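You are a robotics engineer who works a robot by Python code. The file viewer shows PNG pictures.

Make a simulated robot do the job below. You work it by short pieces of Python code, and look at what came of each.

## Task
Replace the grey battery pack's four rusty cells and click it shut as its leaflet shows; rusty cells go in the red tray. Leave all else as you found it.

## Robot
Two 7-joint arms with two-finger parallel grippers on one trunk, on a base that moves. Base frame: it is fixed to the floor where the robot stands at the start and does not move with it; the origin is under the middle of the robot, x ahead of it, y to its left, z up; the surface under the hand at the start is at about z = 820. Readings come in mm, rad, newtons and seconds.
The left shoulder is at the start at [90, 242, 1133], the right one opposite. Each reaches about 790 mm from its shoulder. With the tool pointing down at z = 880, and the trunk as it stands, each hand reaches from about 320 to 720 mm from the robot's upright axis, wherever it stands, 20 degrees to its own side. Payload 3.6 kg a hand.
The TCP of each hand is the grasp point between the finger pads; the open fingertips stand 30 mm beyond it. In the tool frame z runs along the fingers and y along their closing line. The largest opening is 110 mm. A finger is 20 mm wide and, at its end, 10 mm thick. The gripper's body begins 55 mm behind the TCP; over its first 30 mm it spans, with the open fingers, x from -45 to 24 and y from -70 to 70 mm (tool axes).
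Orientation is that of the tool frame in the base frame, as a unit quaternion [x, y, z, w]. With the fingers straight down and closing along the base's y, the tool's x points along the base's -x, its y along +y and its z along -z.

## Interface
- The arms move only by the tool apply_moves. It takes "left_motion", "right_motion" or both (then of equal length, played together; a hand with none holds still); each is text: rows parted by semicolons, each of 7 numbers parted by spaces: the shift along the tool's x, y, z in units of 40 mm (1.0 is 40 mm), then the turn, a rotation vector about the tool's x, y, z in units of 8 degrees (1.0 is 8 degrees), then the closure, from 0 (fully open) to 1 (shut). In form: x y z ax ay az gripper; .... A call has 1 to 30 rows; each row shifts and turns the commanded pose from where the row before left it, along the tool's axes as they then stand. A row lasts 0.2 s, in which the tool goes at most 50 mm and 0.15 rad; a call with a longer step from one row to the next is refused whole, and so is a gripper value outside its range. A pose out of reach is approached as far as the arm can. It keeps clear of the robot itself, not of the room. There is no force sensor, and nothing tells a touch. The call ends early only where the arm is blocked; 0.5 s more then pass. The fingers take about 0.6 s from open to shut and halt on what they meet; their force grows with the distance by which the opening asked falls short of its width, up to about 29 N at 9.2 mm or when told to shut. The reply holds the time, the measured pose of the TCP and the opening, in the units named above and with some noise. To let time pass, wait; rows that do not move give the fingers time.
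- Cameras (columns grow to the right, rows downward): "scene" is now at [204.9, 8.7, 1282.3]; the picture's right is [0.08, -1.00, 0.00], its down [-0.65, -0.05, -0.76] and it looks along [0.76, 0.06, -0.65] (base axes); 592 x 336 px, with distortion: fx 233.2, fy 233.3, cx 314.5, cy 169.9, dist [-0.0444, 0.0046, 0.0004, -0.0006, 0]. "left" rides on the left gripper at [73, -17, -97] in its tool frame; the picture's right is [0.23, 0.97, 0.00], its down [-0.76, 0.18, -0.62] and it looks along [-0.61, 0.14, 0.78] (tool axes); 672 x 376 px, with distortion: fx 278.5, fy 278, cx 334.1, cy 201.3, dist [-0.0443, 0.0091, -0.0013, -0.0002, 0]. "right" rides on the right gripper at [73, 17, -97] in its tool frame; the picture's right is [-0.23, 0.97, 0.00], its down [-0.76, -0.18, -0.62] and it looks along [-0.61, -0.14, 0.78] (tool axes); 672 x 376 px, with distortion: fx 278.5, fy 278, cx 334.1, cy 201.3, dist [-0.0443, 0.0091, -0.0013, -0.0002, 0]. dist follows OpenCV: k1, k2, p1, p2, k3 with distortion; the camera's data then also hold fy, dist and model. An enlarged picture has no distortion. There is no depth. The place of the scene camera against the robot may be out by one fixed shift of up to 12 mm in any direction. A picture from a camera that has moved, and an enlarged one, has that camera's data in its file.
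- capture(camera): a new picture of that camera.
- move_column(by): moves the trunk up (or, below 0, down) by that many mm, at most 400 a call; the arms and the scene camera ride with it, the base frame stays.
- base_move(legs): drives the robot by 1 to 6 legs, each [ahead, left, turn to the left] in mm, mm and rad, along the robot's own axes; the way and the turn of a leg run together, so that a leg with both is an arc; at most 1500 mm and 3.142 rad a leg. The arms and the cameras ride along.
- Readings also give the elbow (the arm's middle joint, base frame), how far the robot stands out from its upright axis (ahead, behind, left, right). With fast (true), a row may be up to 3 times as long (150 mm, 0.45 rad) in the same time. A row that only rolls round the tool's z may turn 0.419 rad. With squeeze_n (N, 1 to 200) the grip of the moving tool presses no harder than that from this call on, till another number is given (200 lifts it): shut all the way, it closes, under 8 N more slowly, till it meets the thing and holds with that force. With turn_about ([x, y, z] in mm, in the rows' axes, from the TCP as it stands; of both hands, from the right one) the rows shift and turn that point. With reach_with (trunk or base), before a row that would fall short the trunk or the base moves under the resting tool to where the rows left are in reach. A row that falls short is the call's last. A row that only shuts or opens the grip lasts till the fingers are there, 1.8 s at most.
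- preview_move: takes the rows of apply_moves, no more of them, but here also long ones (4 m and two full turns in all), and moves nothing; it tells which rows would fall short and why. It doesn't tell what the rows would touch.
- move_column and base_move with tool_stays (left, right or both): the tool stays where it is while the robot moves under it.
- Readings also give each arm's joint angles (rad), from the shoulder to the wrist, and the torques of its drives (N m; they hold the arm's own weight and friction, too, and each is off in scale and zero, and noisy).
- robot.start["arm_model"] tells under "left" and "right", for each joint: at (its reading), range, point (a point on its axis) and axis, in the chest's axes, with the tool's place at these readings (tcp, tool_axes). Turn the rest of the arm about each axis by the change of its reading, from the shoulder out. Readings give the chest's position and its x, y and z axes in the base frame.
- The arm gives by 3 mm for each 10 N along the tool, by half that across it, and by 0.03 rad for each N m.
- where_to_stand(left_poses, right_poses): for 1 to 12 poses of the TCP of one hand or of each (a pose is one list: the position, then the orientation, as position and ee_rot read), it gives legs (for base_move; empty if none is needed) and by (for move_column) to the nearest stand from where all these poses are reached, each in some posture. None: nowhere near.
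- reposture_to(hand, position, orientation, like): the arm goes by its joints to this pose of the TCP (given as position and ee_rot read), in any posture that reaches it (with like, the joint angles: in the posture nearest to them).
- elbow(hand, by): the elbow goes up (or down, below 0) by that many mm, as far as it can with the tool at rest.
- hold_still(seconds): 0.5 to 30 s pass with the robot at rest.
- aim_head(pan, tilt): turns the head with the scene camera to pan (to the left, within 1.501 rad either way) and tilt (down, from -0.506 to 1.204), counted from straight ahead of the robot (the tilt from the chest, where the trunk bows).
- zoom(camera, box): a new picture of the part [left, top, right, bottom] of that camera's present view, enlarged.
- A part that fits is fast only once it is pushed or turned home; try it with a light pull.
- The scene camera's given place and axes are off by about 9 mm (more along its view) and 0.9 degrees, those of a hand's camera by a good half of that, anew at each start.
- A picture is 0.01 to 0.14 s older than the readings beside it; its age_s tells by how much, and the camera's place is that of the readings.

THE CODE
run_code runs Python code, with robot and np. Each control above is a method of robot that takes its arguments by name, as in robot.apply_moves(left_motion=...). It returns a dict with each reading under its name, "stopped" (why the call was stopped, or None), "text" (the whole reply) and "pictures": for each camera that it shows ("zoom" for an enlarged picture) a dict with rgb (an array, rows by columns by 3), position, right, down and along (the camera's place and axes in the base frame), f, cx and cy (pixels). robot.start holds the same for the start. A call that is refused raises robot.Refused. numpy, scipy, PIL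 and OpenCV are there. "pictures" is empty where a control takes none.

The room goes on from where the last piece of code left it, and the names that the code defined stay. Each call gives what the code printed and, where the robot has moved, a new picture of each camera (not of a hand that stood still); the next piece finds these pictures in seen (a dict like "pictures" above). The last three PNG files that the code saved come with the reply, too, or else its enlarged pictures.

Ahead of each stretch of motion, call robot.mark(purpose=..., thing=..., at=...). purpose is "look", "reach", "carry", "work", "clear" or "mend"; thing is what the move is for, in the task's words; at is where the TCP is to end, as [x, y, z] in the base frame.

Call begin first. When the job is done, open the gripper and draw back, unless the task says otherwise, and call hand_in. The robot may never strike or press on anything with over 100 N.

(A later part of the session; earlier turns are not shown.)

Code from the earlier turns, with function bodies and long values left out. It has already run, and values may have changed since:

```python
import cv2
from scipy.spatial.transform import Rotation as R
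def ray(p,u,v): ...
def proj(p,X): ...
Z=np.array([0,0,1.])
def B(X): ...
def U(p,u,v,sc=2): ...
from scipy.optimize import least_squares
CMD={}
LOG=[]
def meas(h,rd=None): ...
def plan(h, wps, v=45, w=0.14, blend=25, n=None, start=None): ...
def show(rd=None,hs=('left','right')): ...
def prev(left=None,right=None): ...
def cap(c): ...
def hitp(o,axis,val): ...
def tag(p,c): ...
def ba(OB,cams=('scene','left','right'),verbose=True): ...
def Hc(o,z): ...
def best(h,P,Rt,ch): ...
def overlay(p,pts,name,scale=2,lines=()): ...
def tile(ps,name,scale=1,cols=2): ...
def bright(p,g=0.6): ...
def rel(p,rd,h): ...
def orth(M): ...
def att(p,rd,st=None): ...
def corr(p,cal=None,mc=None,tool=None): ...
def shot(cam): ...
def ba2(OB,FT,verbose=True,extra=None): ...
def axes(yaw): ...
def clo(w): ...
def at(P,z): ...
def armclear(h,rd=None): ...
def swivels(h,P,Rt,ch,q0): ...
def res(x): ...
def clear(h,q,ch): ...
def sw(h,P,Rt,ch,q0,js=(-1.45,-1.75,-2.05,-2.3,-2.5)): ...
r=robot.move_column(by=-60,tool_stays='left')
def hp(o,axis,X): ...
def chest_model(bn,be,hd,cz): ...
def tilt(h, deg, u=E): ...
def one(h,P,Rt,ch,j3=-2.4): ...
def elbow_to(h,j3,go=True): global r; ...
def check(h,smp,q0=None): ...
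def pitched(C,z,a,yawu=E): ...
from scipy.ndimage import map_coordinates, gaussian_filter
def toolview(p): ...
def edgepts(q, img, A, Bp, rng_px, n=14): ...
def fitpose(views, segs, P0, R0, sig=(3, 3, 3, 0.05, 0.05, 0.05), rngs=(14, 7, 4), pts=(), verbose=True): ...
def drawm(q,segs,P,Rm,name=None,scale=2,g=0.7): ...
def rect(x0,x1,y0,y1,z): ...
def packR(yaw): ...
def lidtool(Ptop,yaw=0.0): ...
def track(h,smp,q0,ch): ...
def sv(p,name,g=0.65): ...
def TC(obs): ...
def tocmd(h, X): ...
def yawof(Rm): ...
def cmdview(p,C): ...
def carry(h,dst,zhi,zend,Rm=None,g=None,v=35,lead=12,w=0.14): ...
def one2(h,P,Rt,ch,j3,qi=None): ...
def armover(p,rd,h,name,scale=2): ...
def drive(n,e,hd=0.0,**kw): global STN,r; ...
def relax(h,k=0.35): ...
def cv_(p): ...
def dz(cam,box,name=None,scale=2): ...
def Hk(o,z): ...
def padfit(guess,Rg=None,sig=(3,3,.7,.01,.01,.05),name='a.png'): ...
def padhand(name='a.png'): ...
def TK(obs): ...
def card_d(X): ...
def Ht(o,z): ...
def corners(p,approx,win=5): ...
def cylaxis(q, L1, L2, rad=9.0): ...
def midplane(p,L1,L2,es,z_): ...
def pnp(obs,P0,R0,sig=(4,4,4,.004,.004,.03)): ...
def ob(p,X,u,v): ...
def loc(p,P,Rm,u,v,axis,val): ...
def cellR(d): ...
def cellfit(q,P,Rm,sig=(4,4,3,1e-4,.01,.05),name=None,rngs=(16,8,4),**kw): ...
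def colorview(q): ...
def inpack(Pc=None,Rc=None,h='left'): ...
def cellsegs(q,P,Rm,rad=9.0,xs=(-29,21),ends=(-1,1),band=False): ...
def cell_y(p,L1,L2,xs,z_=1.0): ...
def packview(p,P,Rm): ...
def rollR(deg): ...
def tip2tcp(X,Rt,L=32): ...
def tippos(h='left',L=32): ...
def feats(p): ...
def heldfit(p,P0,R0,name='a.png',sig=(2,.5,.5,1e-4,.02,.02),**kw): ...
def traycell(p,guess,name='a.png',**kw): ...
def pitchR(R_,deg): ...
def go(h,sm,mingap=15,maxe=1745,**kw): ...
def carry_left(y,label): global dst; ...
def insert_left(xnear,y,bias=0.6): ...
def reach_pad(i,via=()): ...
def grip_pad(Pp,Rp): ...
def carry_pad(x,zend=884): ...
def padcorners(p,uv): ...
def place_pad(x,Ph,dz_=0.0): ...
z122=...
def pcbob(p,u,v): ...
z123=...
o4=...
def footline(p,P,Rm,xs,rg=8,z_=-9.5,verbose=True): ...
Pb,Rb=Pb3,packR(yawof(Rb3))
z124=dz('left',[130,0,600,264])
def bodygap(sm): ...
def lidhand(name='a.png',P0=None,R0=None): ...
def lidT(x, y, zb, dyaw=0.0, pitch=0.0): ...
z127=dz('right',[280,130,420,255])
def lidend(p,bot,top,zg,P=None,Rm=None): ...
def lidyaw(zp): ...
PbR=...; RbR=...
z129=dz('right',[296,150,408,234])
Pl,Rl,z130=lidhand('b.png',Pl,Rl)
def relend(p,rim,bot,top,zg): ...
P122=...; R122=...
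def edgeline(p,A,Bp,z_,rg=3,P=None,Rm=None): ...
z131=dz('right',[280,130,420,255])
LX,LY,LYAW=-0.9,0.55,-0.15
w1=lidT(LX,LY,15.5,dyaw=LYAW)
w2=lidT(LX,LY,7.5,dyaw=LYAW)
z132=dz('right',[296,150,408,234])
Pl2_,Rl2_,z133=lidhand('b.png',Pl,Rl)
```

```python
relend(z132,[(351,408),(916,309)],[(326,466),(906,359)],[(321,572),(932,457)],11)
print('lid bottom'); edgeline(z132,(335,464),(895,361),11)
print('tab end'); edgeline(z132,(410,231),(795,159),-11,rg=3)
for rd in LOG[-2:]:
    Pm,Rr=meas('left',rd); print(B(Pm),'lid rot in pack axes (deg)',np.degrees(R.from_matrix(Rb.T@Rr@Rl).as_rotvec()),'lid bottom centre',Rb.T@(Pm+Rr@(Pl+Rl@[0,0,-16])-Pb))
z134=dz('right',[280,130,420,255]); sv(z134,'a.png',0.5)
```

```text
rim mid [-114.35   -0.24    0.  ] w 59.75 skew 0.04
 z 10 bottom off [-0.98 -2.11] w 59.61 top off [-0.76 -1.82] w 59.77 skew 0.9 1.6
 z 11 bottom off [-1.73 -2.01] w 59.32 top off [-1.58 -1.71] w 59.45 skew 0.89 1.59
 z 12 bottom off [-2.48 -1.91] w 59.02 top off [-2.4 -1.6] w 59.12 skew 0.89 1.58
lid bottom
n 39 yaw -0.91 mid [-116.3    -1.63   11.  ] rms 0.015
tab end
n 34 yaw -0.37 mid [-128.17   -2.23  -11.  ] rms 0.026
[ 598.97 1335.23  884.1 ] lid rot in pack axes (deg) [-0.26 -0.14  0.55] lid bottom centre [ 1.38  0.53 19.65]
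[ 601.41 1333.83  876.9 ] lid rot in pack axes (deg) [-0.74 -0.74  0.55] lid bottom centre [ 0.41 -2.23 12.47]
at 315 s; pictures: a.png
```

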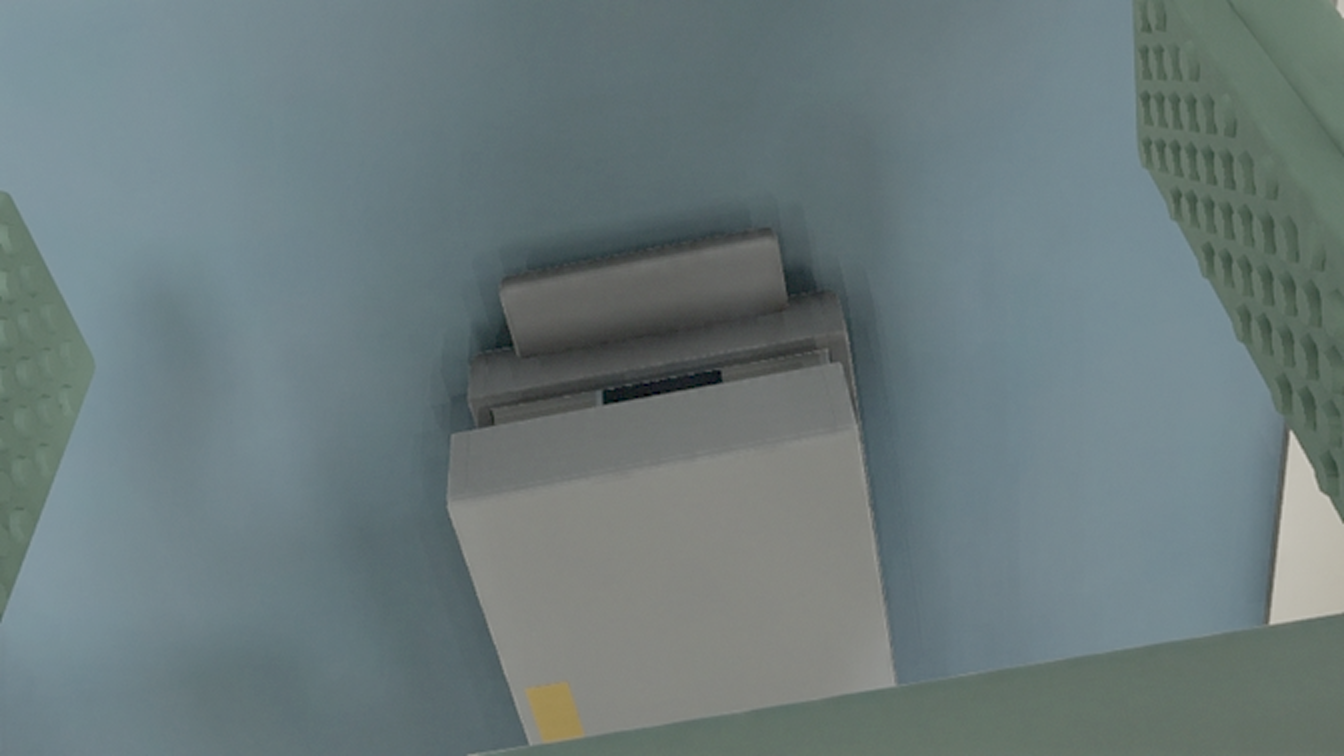

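```python
print('pad1 right edge (z122)',[np.round(loc(z122,P122,R122,u,v,2,13.6),1) for u,v in [(572,65),(938,163)]])
print('contacts there',[np.round(loc(z122,P122,R122,u,v,2,5),1) for u,v in [(552,167),(881,246)]])
P123,R123=pnp(o4+[ob(z123,(-125.3,20.9,-6.5),518,601),ob(z123,(-125.3,-20.9,-6.5),708,638)],Pb,Rb,sig=(3,3,.7,.002,.002,.02))
print('pad2 right edge (z123)',[np.round(loc(z123,P123,R123,u,v,2,13.6),1) for u,v in [(588,72),(955,170)]])
P124,R124=pnp([ob(z124,(113.9,29.7,0),352,186),ob(z124,(108.4,25.2,5),314,207),ob(z124,(108.4,10.3,5),309,284),ob(z124,(108.4,-10.3,5),305,368),ob(z124,(108.4,-25.2,5),302,428)],Pb,Rb,sig=(3,3,1.5,.003,.003,.004))
print('pad1 (z124)',[np.round(loc(z124,P124,R124,u,v,2,13.6),1) for u,v in [(224,207),(229,438),(22,395)]])
print('pad3 (z127)',[np.round(loc(z127,PbR,RbR,u,v,2,13.6),1) for u,v in [(516,540),(839,487)]])
```

```text
pad1 right edge (z122) [array([50.4, 24.5, 13.6]), array([ 50.4, -26.3,  13.6])]
contacts there [array([35.9, 25.4,  5. ]), array([ 36.4, -25.4,   5. ])]
pnp [ 600.65 1334.02  831.52] yaw 1.65 tilt [0.01 0.01] res [ 1.5 -0.8 -1.4 -0.3  0.2  0.1 -1.7  0.7  0.7  0.3  0.1 -0.2]
pad2 right edge (z123) [array([-22.9,  25.5,  13.6]), array([-22.4, -25.7,  13.6])]
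pnp [ 598.91 1335.55  829.81] yaw 1.76 tilt [-0.01  0.01] res [-1.4 -0.1 -0.2  0.1  0.5 -1.4  0.2  1.5  0.3  0.1]
pad1 (z124) [array([94.3, 23.4, 13.6]), array([ 94.5, -26.9,  13.6]), array([ 50.7, -27.8,  13.6])]
pad3 (z127) [array([-94.8, -26.7,  13.6]), array([-94.9,  24.4,  13.6])]
at 315 s; pictures: none, as the robot has not moved
```

```python
def lidB(x,yb,zb,dyaw=0.0,roll=0.0,pitch=0.0):
    # tool pose that puts the inner bottom edge of the lid's back wall at yb, zb in the pack's axes
    Rw=packR(yawof(Rb)+np.radians(dyaw))@R.from_rotvec([0,np.radians(pitch),0]).as_matrix()@R.from_rotvec([np.radians(roll),0,0]).as_matrix(); Rt=Rw@Rl.T
    return Pb+Rb@np.array([x,yb,zb])-Rw@np.array([0,-27.4,-16.0])-Rt@Pl,Rt
robot.mark(purpose='mend',thing='lid resting on a pad',at=list(map(float,lidT(0,0,0)[0])))
Pl,Rl=Pl2_,Rl2_
P_,R_=CMD['left']; w1=lidB(-0.6,-31.5,18,dyaw=0.25,roll=5)
go('left',[(P_+6*Z,R_,1.0),(P_+12*Z,R_,1.0)]+plan('left',[w1],v=5,w=.05,start=(P_+12*Z,R_)))
elbow_to('left',-2.42)
z135=dz('right',[296,150,408,234]); sv(z135,'a.png')
Pl2_,Rl2_,z136=lidhand('b.png',Pl,Rl); lidyaw(z136)
```

```text
rows 4 gap 32 elbow e 1539
t 316.5 stopped None base [  39.45 1182.77] 0.0 chest [ 120.84 1187.04 1105.  ]
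  left [ 606.97 1332.69  886.7 ] err [ 0.24 -0.66  1.96] 0.007 w 59.3 el [ 428.3  1527.05 1170.7 ] q [ 2.09  0.41 -2.12  1.43  2.42 -1.48 -0.3 ] tq [15.87 -0.07  7.69 -1.59  0.12 -0.06 -0.15]
clear 40
left elbow by 43 [ 2.25  0.28 -2.42  1.43  2.62 -1.26 -0.51] (np.float64(58.44695201272995), array([ 424.66, 1495.62, 1211.2 ]))
t 317.6 stopped None base [  39.45 1182.77] 0.0 chest [ 119.1  1186.66 1108.5 ]
  left [ 607.58 1333.95  885.6 ] err [0.85 0.6  0.86] 0.004 w 59.3 el [ 421.25 1494.13 1214.9 ] q [ 2.24  0.28 -2.42  1.42  2.62 -1.25 -0.52] tq [16.74  0.82  6.32 -2.51  0.17 -0.12 -0.1 ]
clear 58
fit n 98 med 0.18 dx [-0.01  0.04  0.02] deg [-0.01 -0.07  0.02]
lid in hand [ 1.13 -0.1  17.83] [-0.11 -0.63 -0.09]
foot n 26 slope deg -2.2 y mid 99.05 at -12 rms 0.02
lid by command [-0.48 -4.2  20.39] yaw 0.25 | foot y0 98.6 slope -2.2 -> true yaw 0.5 true y -4.91
at 318 s; pictures: scene, left, a.png, b.png
```

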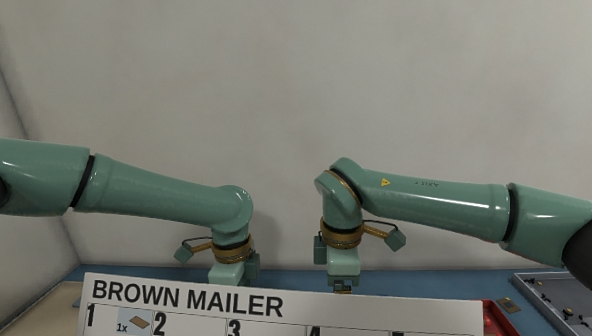

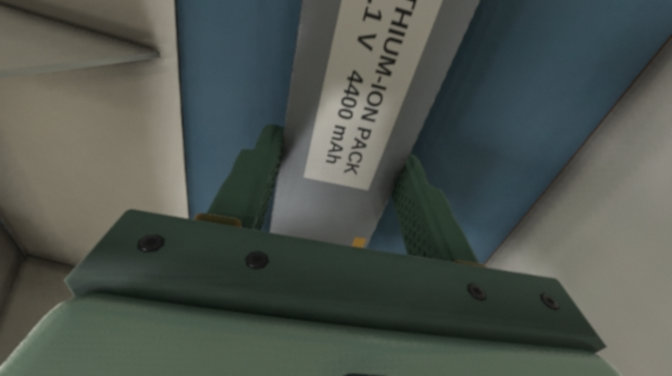

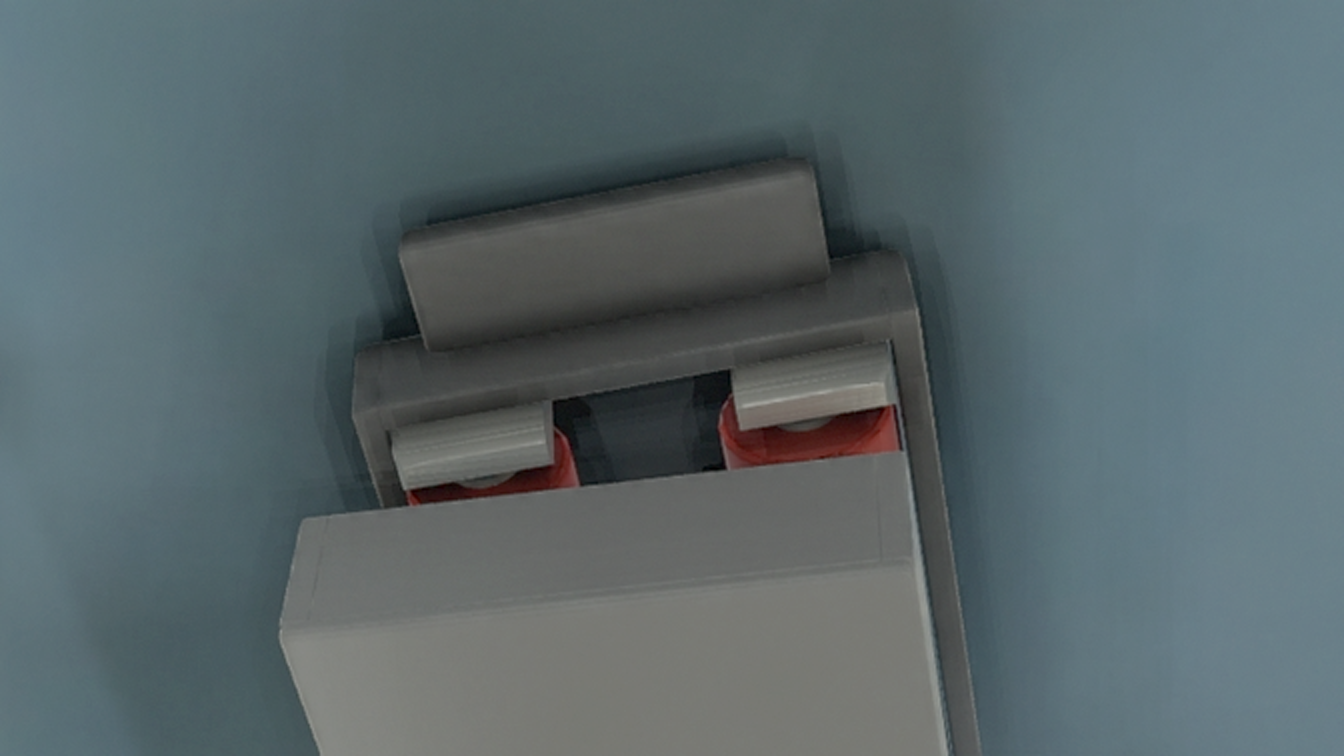

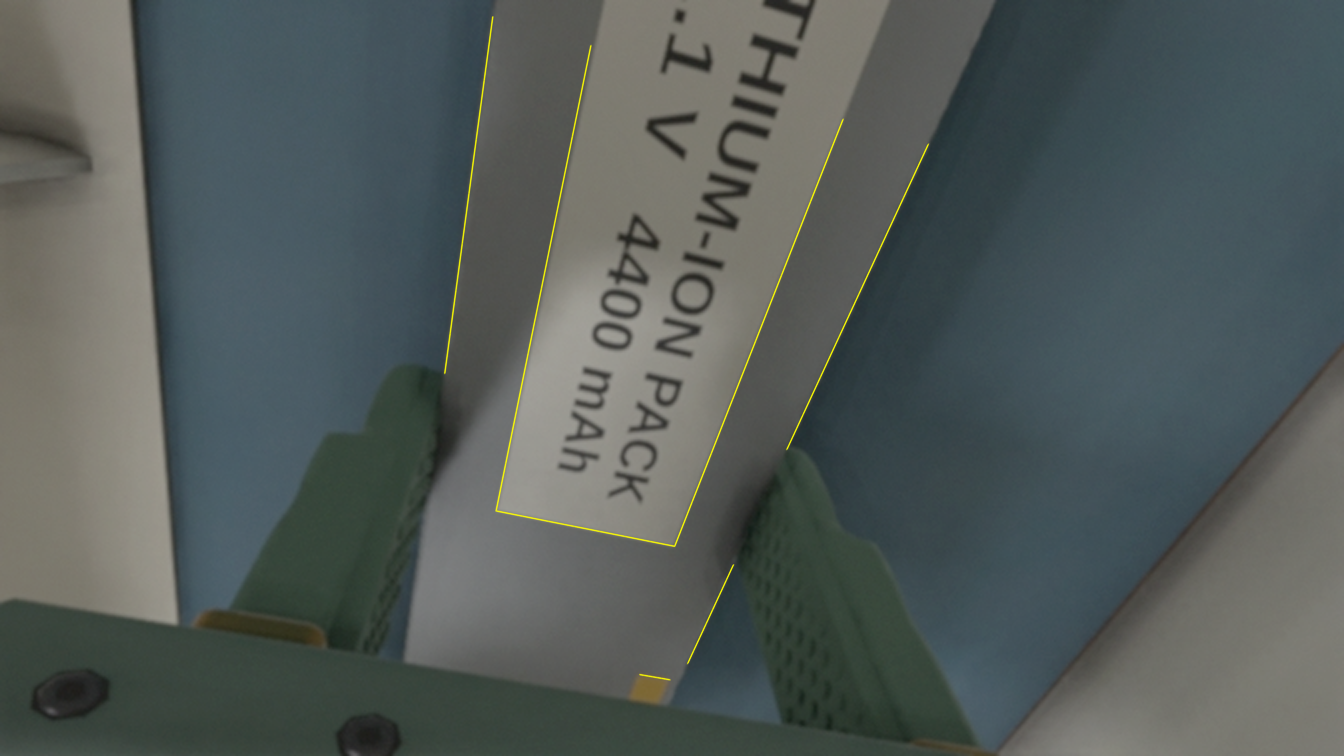

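```python
def rimframe(p,rim):
    a0,b0=[loc(p,PbR,RbR,*uv,2,0) for uv in rim]; m=(a0+b0)/2
    return PbR+RbR@(m-[-113.9,0,0])
def lidpose_r(p,rim,cs,zg,roll,sz=0.8,sr=0.3):
    P0=rimframe(p,rim); q=cv_(p); M=[(0,-29.75,0),(0,29.75,0),(0,-29.75,16.3),(0,29.75,16.3)]
    def res(y):
        Rm=R.from_rotvec([0,0,-np.radians(y[3]-0.38)]).as_matrix()@R.from_rotvec([np.radians(y[4]),0,0]).as_matrix()
        X=np.array([-113.9+y[0],y[1],y[2]])+np.array(M)@Rm.T
        uv=proj(q,P0+X@RbR.T); o=np.array([U(p,*c)[1:] for c in cs])
        return np.r_[(y[2]-zg)/sz,(y[4]-roll)/sr,((uv-o)/1.0).ravel()]
    s=least_squares(res,[0,0,zg,0,roll]); print('right end: dx %.2f y %.2f z %.2f yaw %.2f roll %.2f'%tuple(s.x),'res',np.round(s.fun[2:],1)); return s.x
lidpose_r(z129,[(348,405),(913,305)],[(334,536),(931,428),(327,652),(958,538)],20,-.2)
lidpose_r(z132,[(351,408),(916,309)],[(326,466),(906,359),(321,572),(932,459)],10.5,-.7)
lidpose_r(z135,[(352,411),(918,310)],[(302,521),(905,450),(280,640),(913,569)],21,5)
print('strut',loc(z136,Pb,Rb,92,168,2,-9.5))
Pm,Rr=meas('left',r); print('lid rot',np.degrees(R.from_matrix(Rb.T@Rr@Rl2_).as_rotvec()),'bottom centre',Rb.T@(Pm+Rr@(Pl+Rl@[0,0,-16])-Pb))
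```

```text
right end: dx 0.66 y -0.81 z 20.34 yaw -0.52 roll -0.25 res [ 0.2  1.2  0.3  0.3 -0.2 -1.2 -0.3 -0.3]
right end: dx -1.18 y -1.97 z 10.32 yaw -0.10 roll -0.78 res [ 0.3  0.5  0.4 -0.3 -0.5 -0.4 -0.1  0.3]
right end: dx -1.46 y -4.06 z 21.91 yaw -0.11 roll 4.94 res [ 0.8  1.6 -0.2  1.2 -0.4 -1.6 -0.2 -1.2]
strut [ 14.78 108.3   -9.5 ]
lid rot [ 4.93 -0.07 -0.02] bottom centre [ 0.12 -5.07 21.25]
at 318 s; pictures: none, as the robot has not moved
```

```python
Pl,Rl=Pl2_,Rl2_
w1=lidB(0.3,-31.5,14,dyaw=0.2,roll=5); w2=lidB(0.4,-31.3,10.0,dyaw=0.2,roll=5); w3=lidB(0.4,-25.1,10.0,dyaw=0.2,roll=5)
go('left',[(w1[0],w1[1],1.0),(w2[0],w2[1],1.0),(w2[0],w2[1],1.0)]+plan('left',[w3],v=2.2,start=w2))
z137=dz('right',[296,150,408,234]); sv(z137,'a.png')
Pl2_,Rl2_,z138=lidhand('b.png',Pl,Rl); lidyaw(z138)
```

```text
rows 7 gap 39 elbow e 1523
t 319.4 stopped None base [  39.45 1182.77] 0.0 chest [ 120.5  1185.64 1104.8 ]
  left [ 601.51 1332.89  878.  ] err [ 1.11 -1.65  1.28] 0.006 w 59.3 el [ 427.1  1515.41 1193.5 ] q [ 2.18  0.35 -2.3   1.46  2.5  -1.32 -0.41] tq [16.11  0.77  6.71 -1.76  0.02  0.04 -0.1 ]
clear 44
fit n 98 med 0.18 dx [-0.05 -0.04 -0.08] deg [-0.   -0.01 -0.02]
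lid in hand [ 1.08 -0.05 17.91] [-0.12 -0.64 -0.12]
foot n 27 slope deg -2.22 y mid 99.79 at -10 rms 0.03
lid by command [ 0.5   2.2  12.39] yaw 0.2 | foot y0 99.42 slope -2.22 -> true yaw 0.43 true y 0.68
at 319 s; pictures: scene, left, a.png, b.png
```

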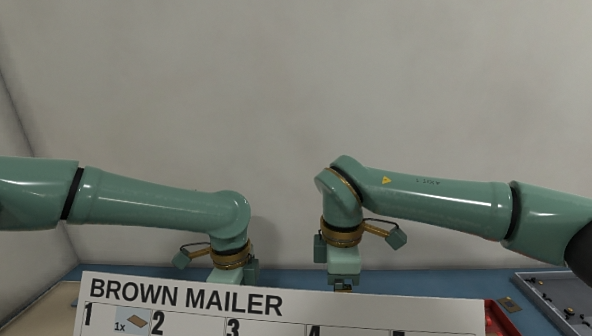

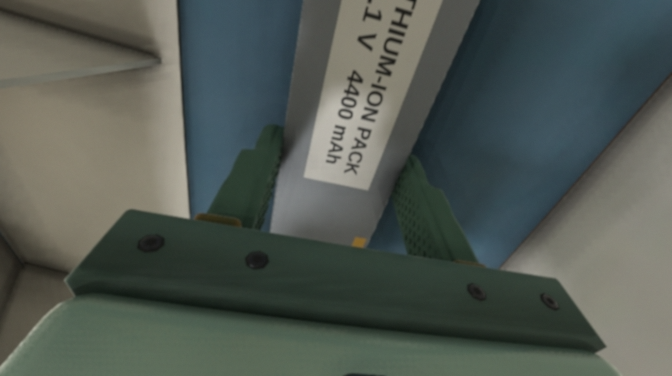

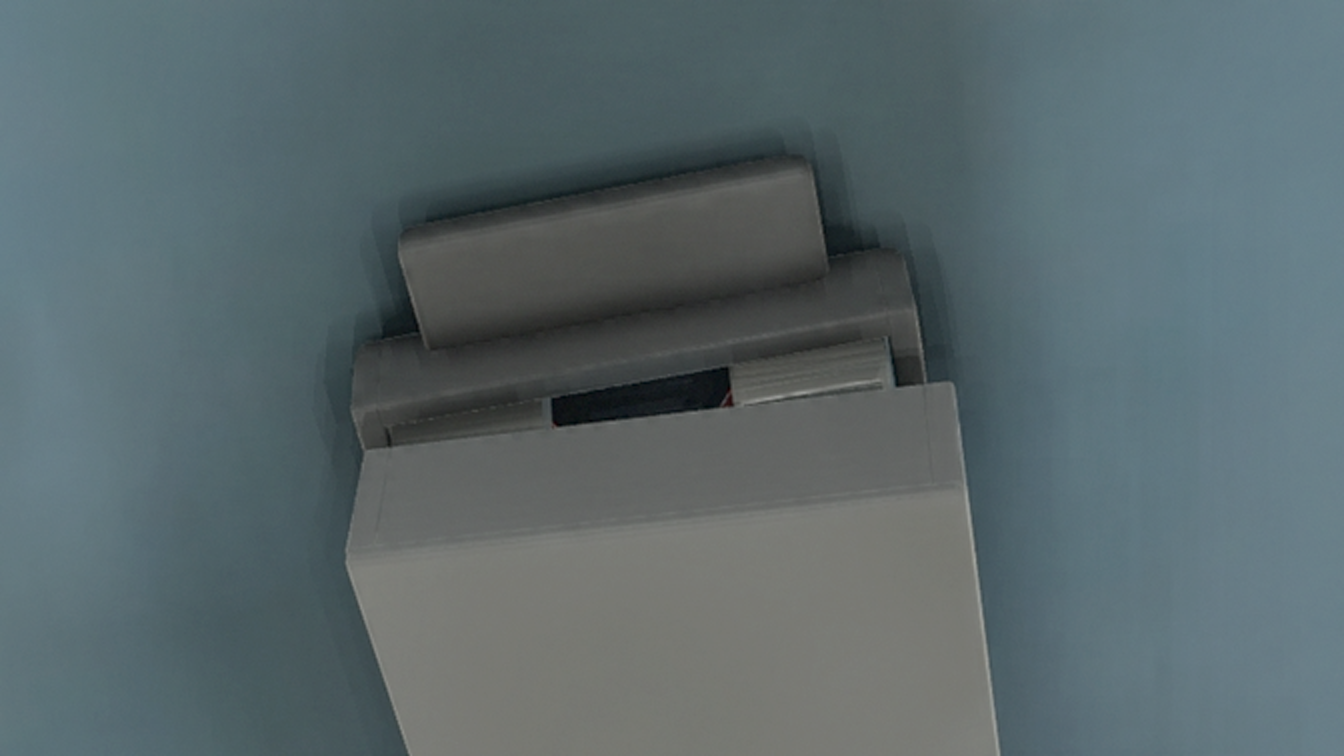

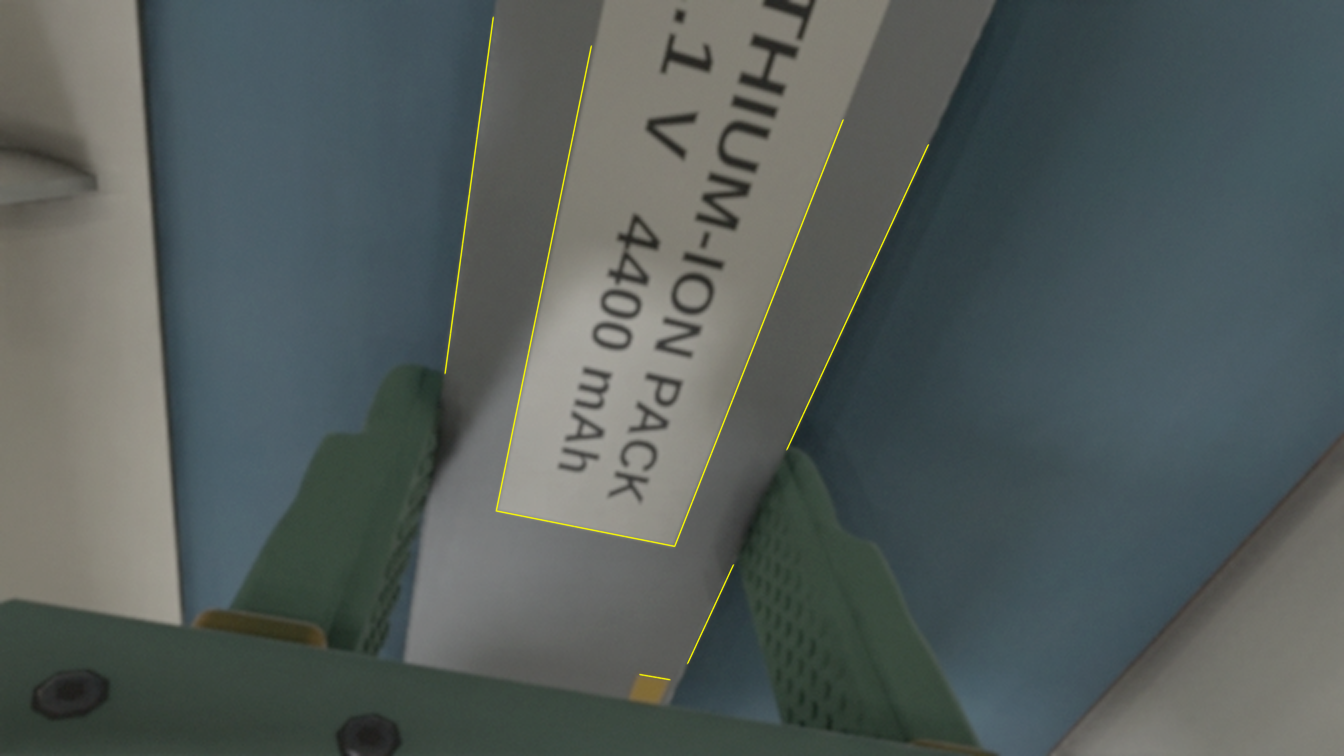

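```python
lidpose_r(z137,[(351,408),(917,306)],[(366,451),(954,382),(346,564),(965,494)],13.5,5)
print('strut',loc(z138,Pb,Rb,97,190,2,-9.5))
Pm,Rr=meas('left',r); print('lid rot',np.degrees(R.from_matrix(Rb.T@Rr@Rl2_).as_rotvec()),'bottom centre',Rb.T@(Pm+Rr@(Pl+Rl@[0,0,-16])-Pb))
```

```text
right end: dx -1.39 y 2.07 z 13.09 yaw 0.10 roll 5.07 res [-0.2  1.9  0.6  1.  -0.7 -1.5  0.2 -1.2]
strut [ 14.4  109.21  -9.5 ]
lid rot [ 4.93 -0.08  0.1 ] bottom centre [-1.1   1.01 13.66]
at 319 s; pictures: none, as the robot has not moved
```

```python
robot.mark(purpose='carry',thing='lid onto the battery pack',at=list(map(float,lidT(0,0,0)[0])))
ws=[lidB(1.2,-26.4,10.0,dyaw=0.05,roll=4),lidB(1.3,-26.5,9.8,dyaw=0.05,roll=2.5),lidB(1.3,-26.6,9.2,dyaw=0.05,roll=1.0),lidB(1.3,-26.7,8.0,dyaw=0.05,roll=0)]
go('left',[(a,b,1.0) for a,b in ws])
z139=dz('right',[296,150,408,234]); sv(z139,'a.png')
Pl2_,Rl2_,z140=lidhand('b.png',Pl,Rl); lidyaw(z140)
Pm,Rr=meas('left',r); print('lid rot',np.degrees(R.from_matrix(Rb.T@Rr@Rl2_).as_rotvec()),'bottom centre',Rb.T@(Pm+Rr@(Pl+Rl@[0,0,-16])-Pb))
```

```text
rows 4 gap 34 elbow e 1532
t 320.7 stopped None base [  39.36 1182.81] 0.0 chest [ 119.11 1186.43 1108.  ]
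  left [ 598.84 1334.96  875.9 ] err [-0.13 -0.46  3.43] 0.01 w 59.3 el [ 422.44 1537.22 1183.2 ] q [ 2.12  0.43 -2.17  1.54  2.29 -1.33 -0.27] tq [11.85 -1.13  4.15 -1.06 -0.44  0.17 -0.14]
clear 34
fit n 98 med 0.16 dx [-0.06 -0.02 -0.08] deg [-0.05 -0.13 -0.02]
lid in hand [ 1.07 -0.07 17.91] [-0.16 -0.76 -0.11]
foot n 27 slope deg -2.55 y mid 95.49 at -8 rms 0.01
lid by command [1.32 0.7  8.  ] yaw 0.05 | foot y0 95.13 slope -2.55 -> true yaw -0.05 true y 3.47
lid rot [ 0.17 -0.36  0.44] bottom centre [ 1.    0.95 11.43]
at 321 s; pictures: scene, left, a.png, b.png
```

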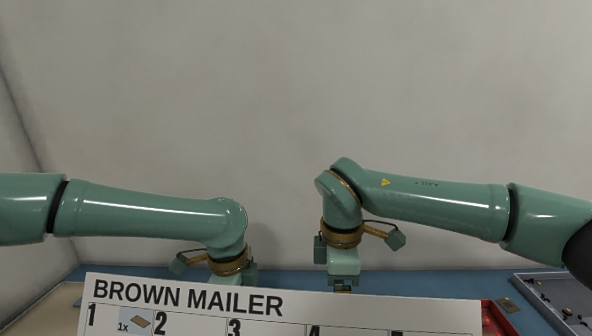

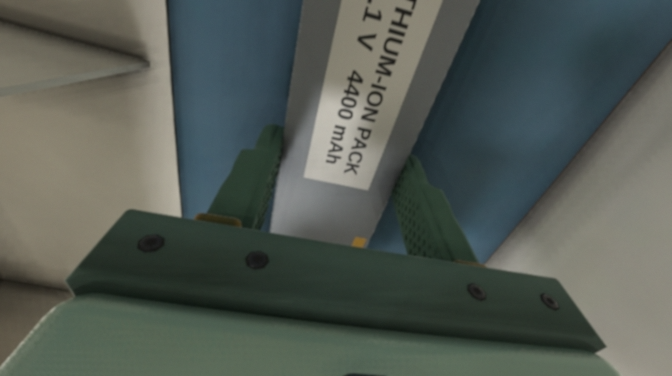

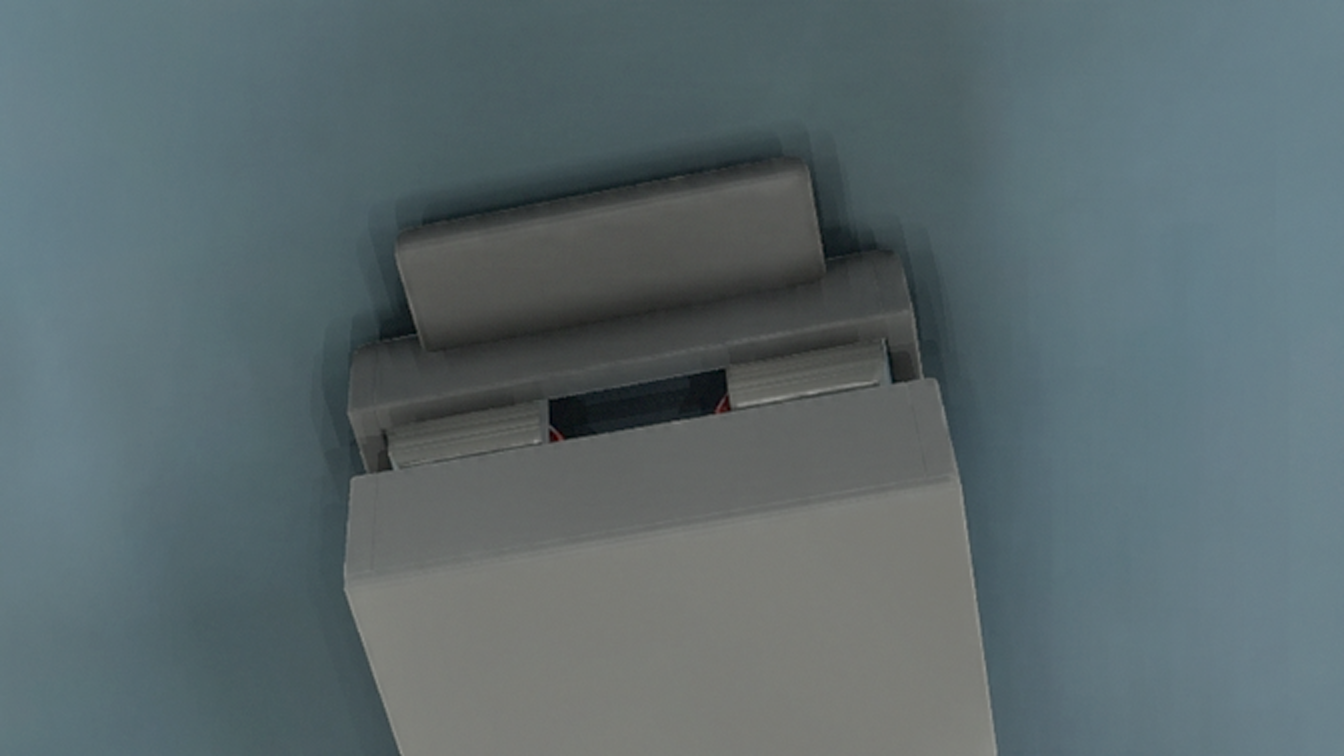

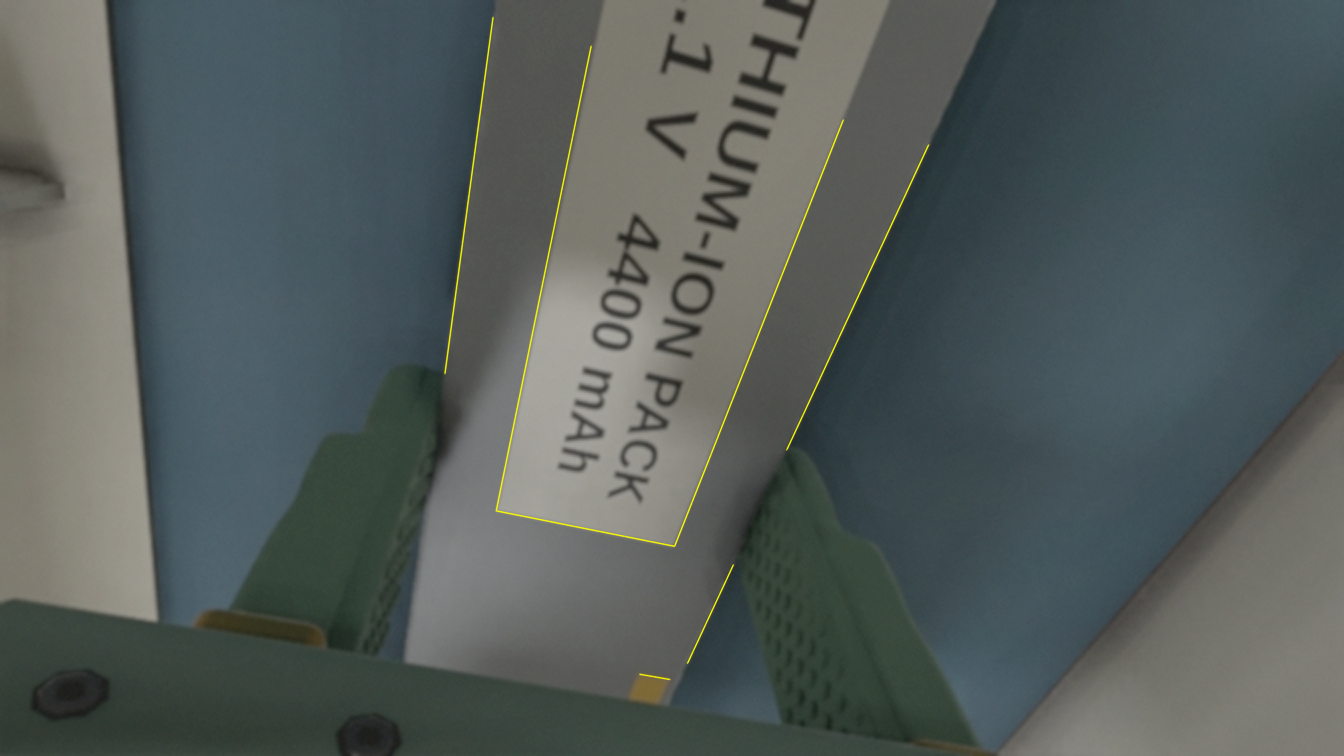

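```python
lidpose_r(z139,[(348,409),(914,309)],[(351,477),(937,378),(345,591),(960,484)],10.8,0.2)
Pl,Rl=Pl2_,Rl2_
w1=lidT(1,0.5,20); w2=lidT(5,-5,40); w3=lidT(40,-62,45)
robot.mark(purpose='mend',thing='lid that will not go down',at=list(map(float,w3[0])))
P_,R_=CMD['left']
sm=[(P_+5*Z,R_,1.0)]+plan('left',[w1,w2,w3],v=18,blend=8,start=(P_+5*Z,R_)); go('left',sm)
z141=dz('left',[100,0,400,240]); sv(z141,'a.png'); z142=dz('right',[280,140,420,255]); sv(z142,'b.png')
```

```text
right end: dx 0.32 y 0.73 z 11.98 yaw 0.01 roll 0.18 res [ 0.8  2.1 -0.5  0.7 -0.1 -2.2 -0.1 -0.6]
rows 8 gap 34 elbow e 1539
t 323.8 stopped None base [  39.45 1182.77] 0.0 chest [ 122.06 1186.34 1105.  ]
  left [ 663.76 1371.75  909.6 ] err [ 1.06 -0.72  0.04] 0.011 w 59.3 el [ 428.84 1530.01 1163.7 ] q [ 2.07  0.42 -2.07  1.22  2.4  -1.55 -0.45] tq [17.06 -0.69  7.48 -1.76  0.12 -0.08 -0.14]
clear 59
at 324 s; pictures: scene, left, a.png, b.png
```

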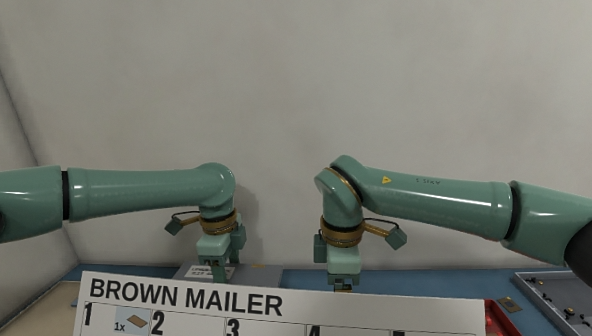

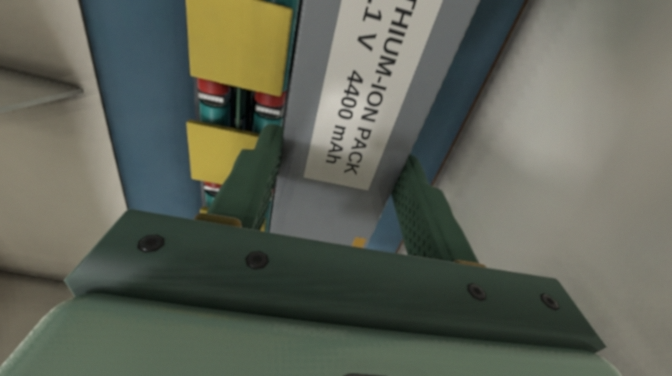

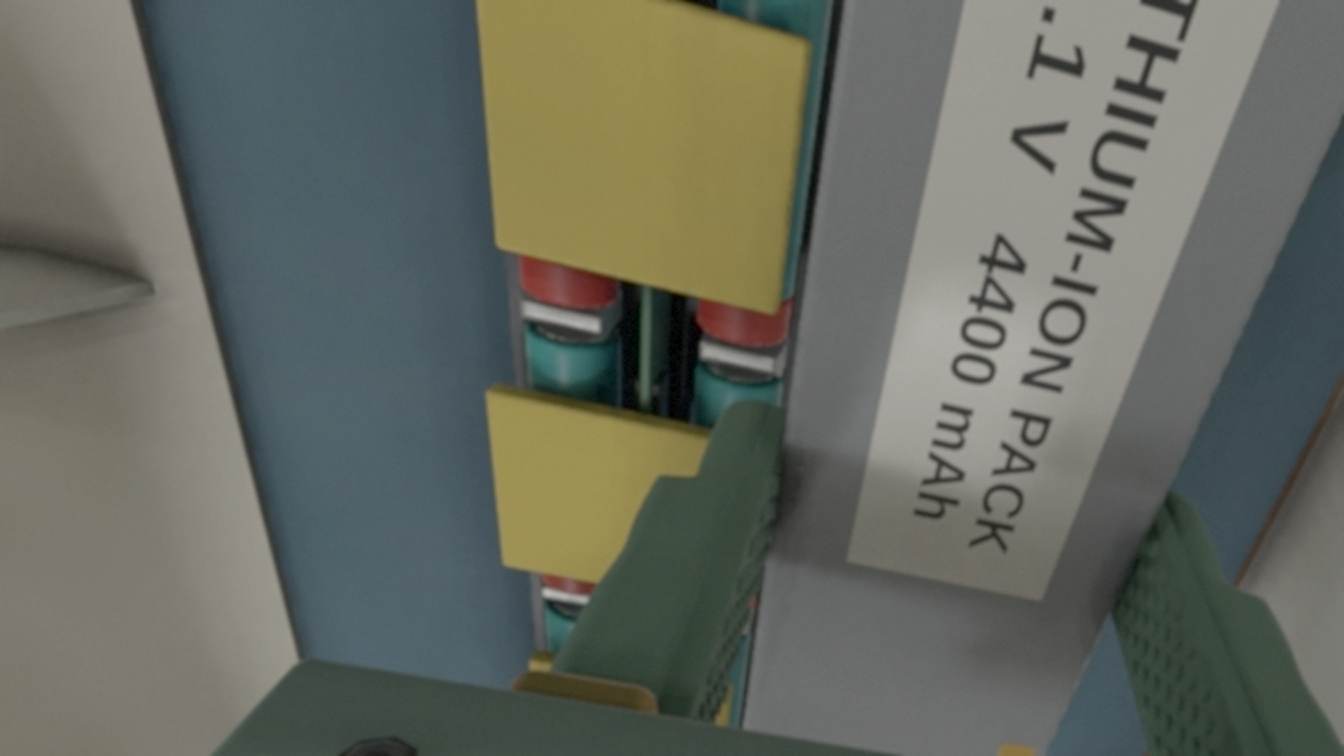

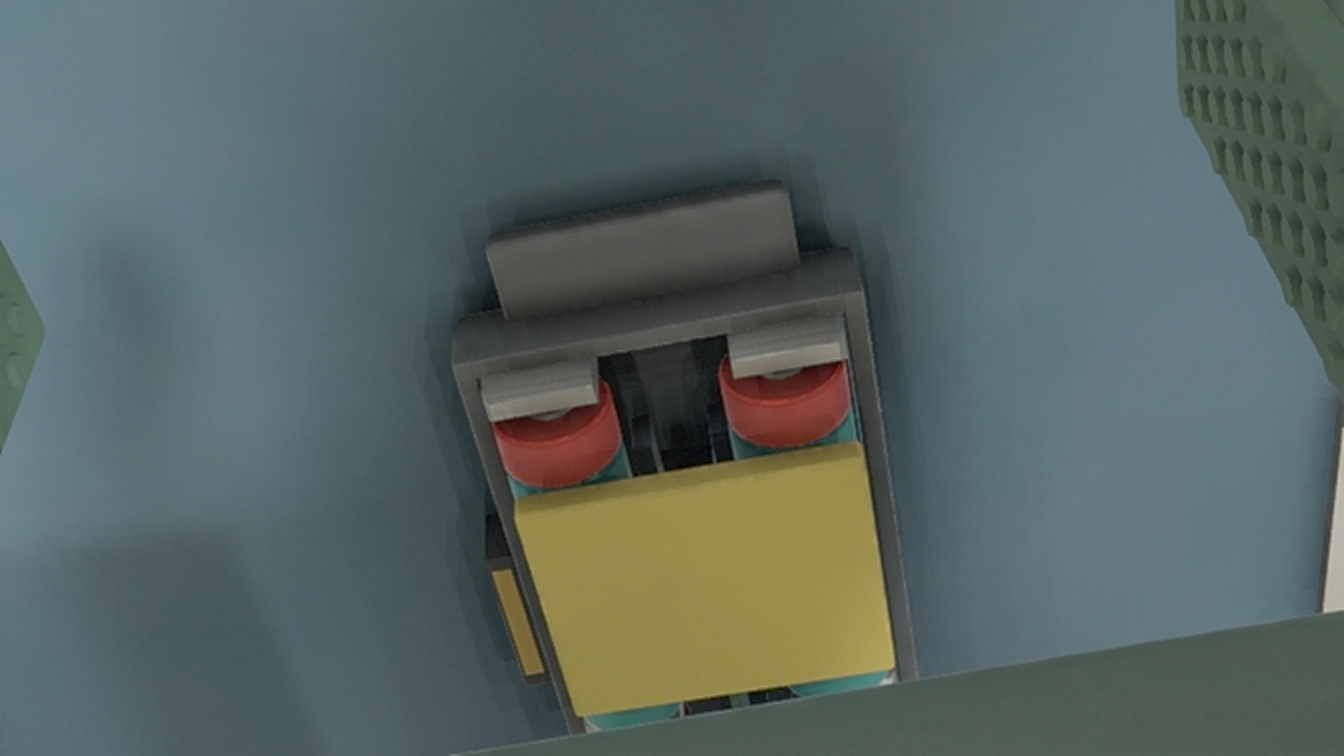

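```python
P141,R141=pnp([ob(z141,(36.2,25.2,5),524,309),ob(z141,(36.2,10.3,5),601,325),ob(z141,(36.2,-10.3,5),703,350),ob(z141,(36.2,-25.2,5),776,366),ob(z141,(-36.2,25.2,5),543,593)],Pb,Rb,sig=(3,3,1.0,.003,.003,.005))
print('pad1',[np.round(loc(z141,P141,R141,u,v,2,13.6),1) for u,v in [(496,248),(772,313),(806,43)]])
print('pad2',[np.round(loc(z141,P141,R141,u,v,2,13.6),1) for u,v in [(487,394),(503,568)]])
P0=rimframe(z142,[(453,366),(863,290)])
print('pad3',[np.round(loc(z142,P0,RbR,u,v,2,13.6),1) for u,v in [(517,521),(865,457),(576,715),(894,668)]])
ks=[k for k,v in globals().items() if isinstance(v,dict) and 'rgb' in v]
print([(k,globals()[k].get('cam')) for k in ks][:60])
```

```text
pnp [ 598.18 1335.33  831.31] yaw 1.57 tilt [0.02 0.03] res [ 0.1 -0.3 -0.2  0.5  0.2 -0.2 -0.2  0.1  0.2 -0.3]
pad1 [array([50. , 26. , 13.6]), array([ 50.1, -24.3,  13.6]), array([ 93.7, -24.8,  13.6])]
pad2 [array([20.3, 30.3, 13.6]), array([-23.8,  30.7,  13.6])]
pad3 [array([-94. , -24.6,  13.6]), array([-95.4,  26.2,  13.6]), array([-51.6, -24.7,  13.6]), array([-51.5,  26. ,  13.6])]
[('s1', 'scene'), ('s2', 'scene'), ('p', 'left'), ('z', 'scene'), ('s3', 'scene'), ('s4', 'scene'), ('s5', 'scene'), ('sr5', 'right'), ('sl5', 'left'), ('zs', 'scene'), ('s6', 'scene'), ('s7', 'scene'), ('sr7', 'right'), ('sl7', 'left'), ('z7a', 'scene'), ('z7b', 'scene'), ('z7c', 'left'), ('s8', 'scene'), ('q', 'scene'), ('sl9', 'left'), ('z9a', 'left'), ('z9b', 'left'), ('zz', 'left'), ('sc0', 'scene'), ('sr0', 'right'), ('s10', 'scene'), ('sl10', 'left'), ('sr10', 'right'), ('z10a', 'left'), ('z10b', 'right'), ('z10c', 'scene'), ('s11', 'scene'), ('sr11', 'right'), ('sl11', 'left'), ('z11a', 'scene'), ('z11b', 'left'), ('z11c', 'right'), ('sr12', 'right'), ('z12', 'right'), ('z13l', 'left'), ('z13r',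 'right'), ('s13', 'scene'), ('sl13', 'left'), ('sr13', 'right'), ('fl1', 'left'), ('fl2', 'left'), ('fr1', 'right'), ('fr2', 'right'), ('z14', 'left'), ('s14', 'scene'), ('z14s', 'scene'), ('z15', 'left'), ('z15r', 'right'), ('z16', 'left'), ('z17', 'left'), ('zz2', 'right'), ('z18', 'right'), ('z19', 'right'), ('z20', 'right'), ('z20l', 'left')]
at 324 s; pictures: none, as the robot has not moved
```

```python
def sheet(names,name,cols=3,w=448,h=252):
    ims=[]
    for k in names:
        p=globals()[k]; im=cv2.resize(bright(p,0.75),(w,h),interpolation=cv2.INTER_AREA).copy(); cv2.putText(im,k,(8,24),0,.8,(255,255,0),2); ims.append(im)
    tile(ims,name,cols=cols)
sheet(['z','s3','s5','z7a','z7b','z7c','z9a','z9b','zz','z10a','z10b','z10c'],'a.png')
sheet([k for k in ['z11a','z11b','z11c','z12','z14s','z20','z21','z22','z23','z24r','z24a','z24b'] if k in globals()],'b.png')
```

```text
at 324 s; pictures: a.png, b.png
```

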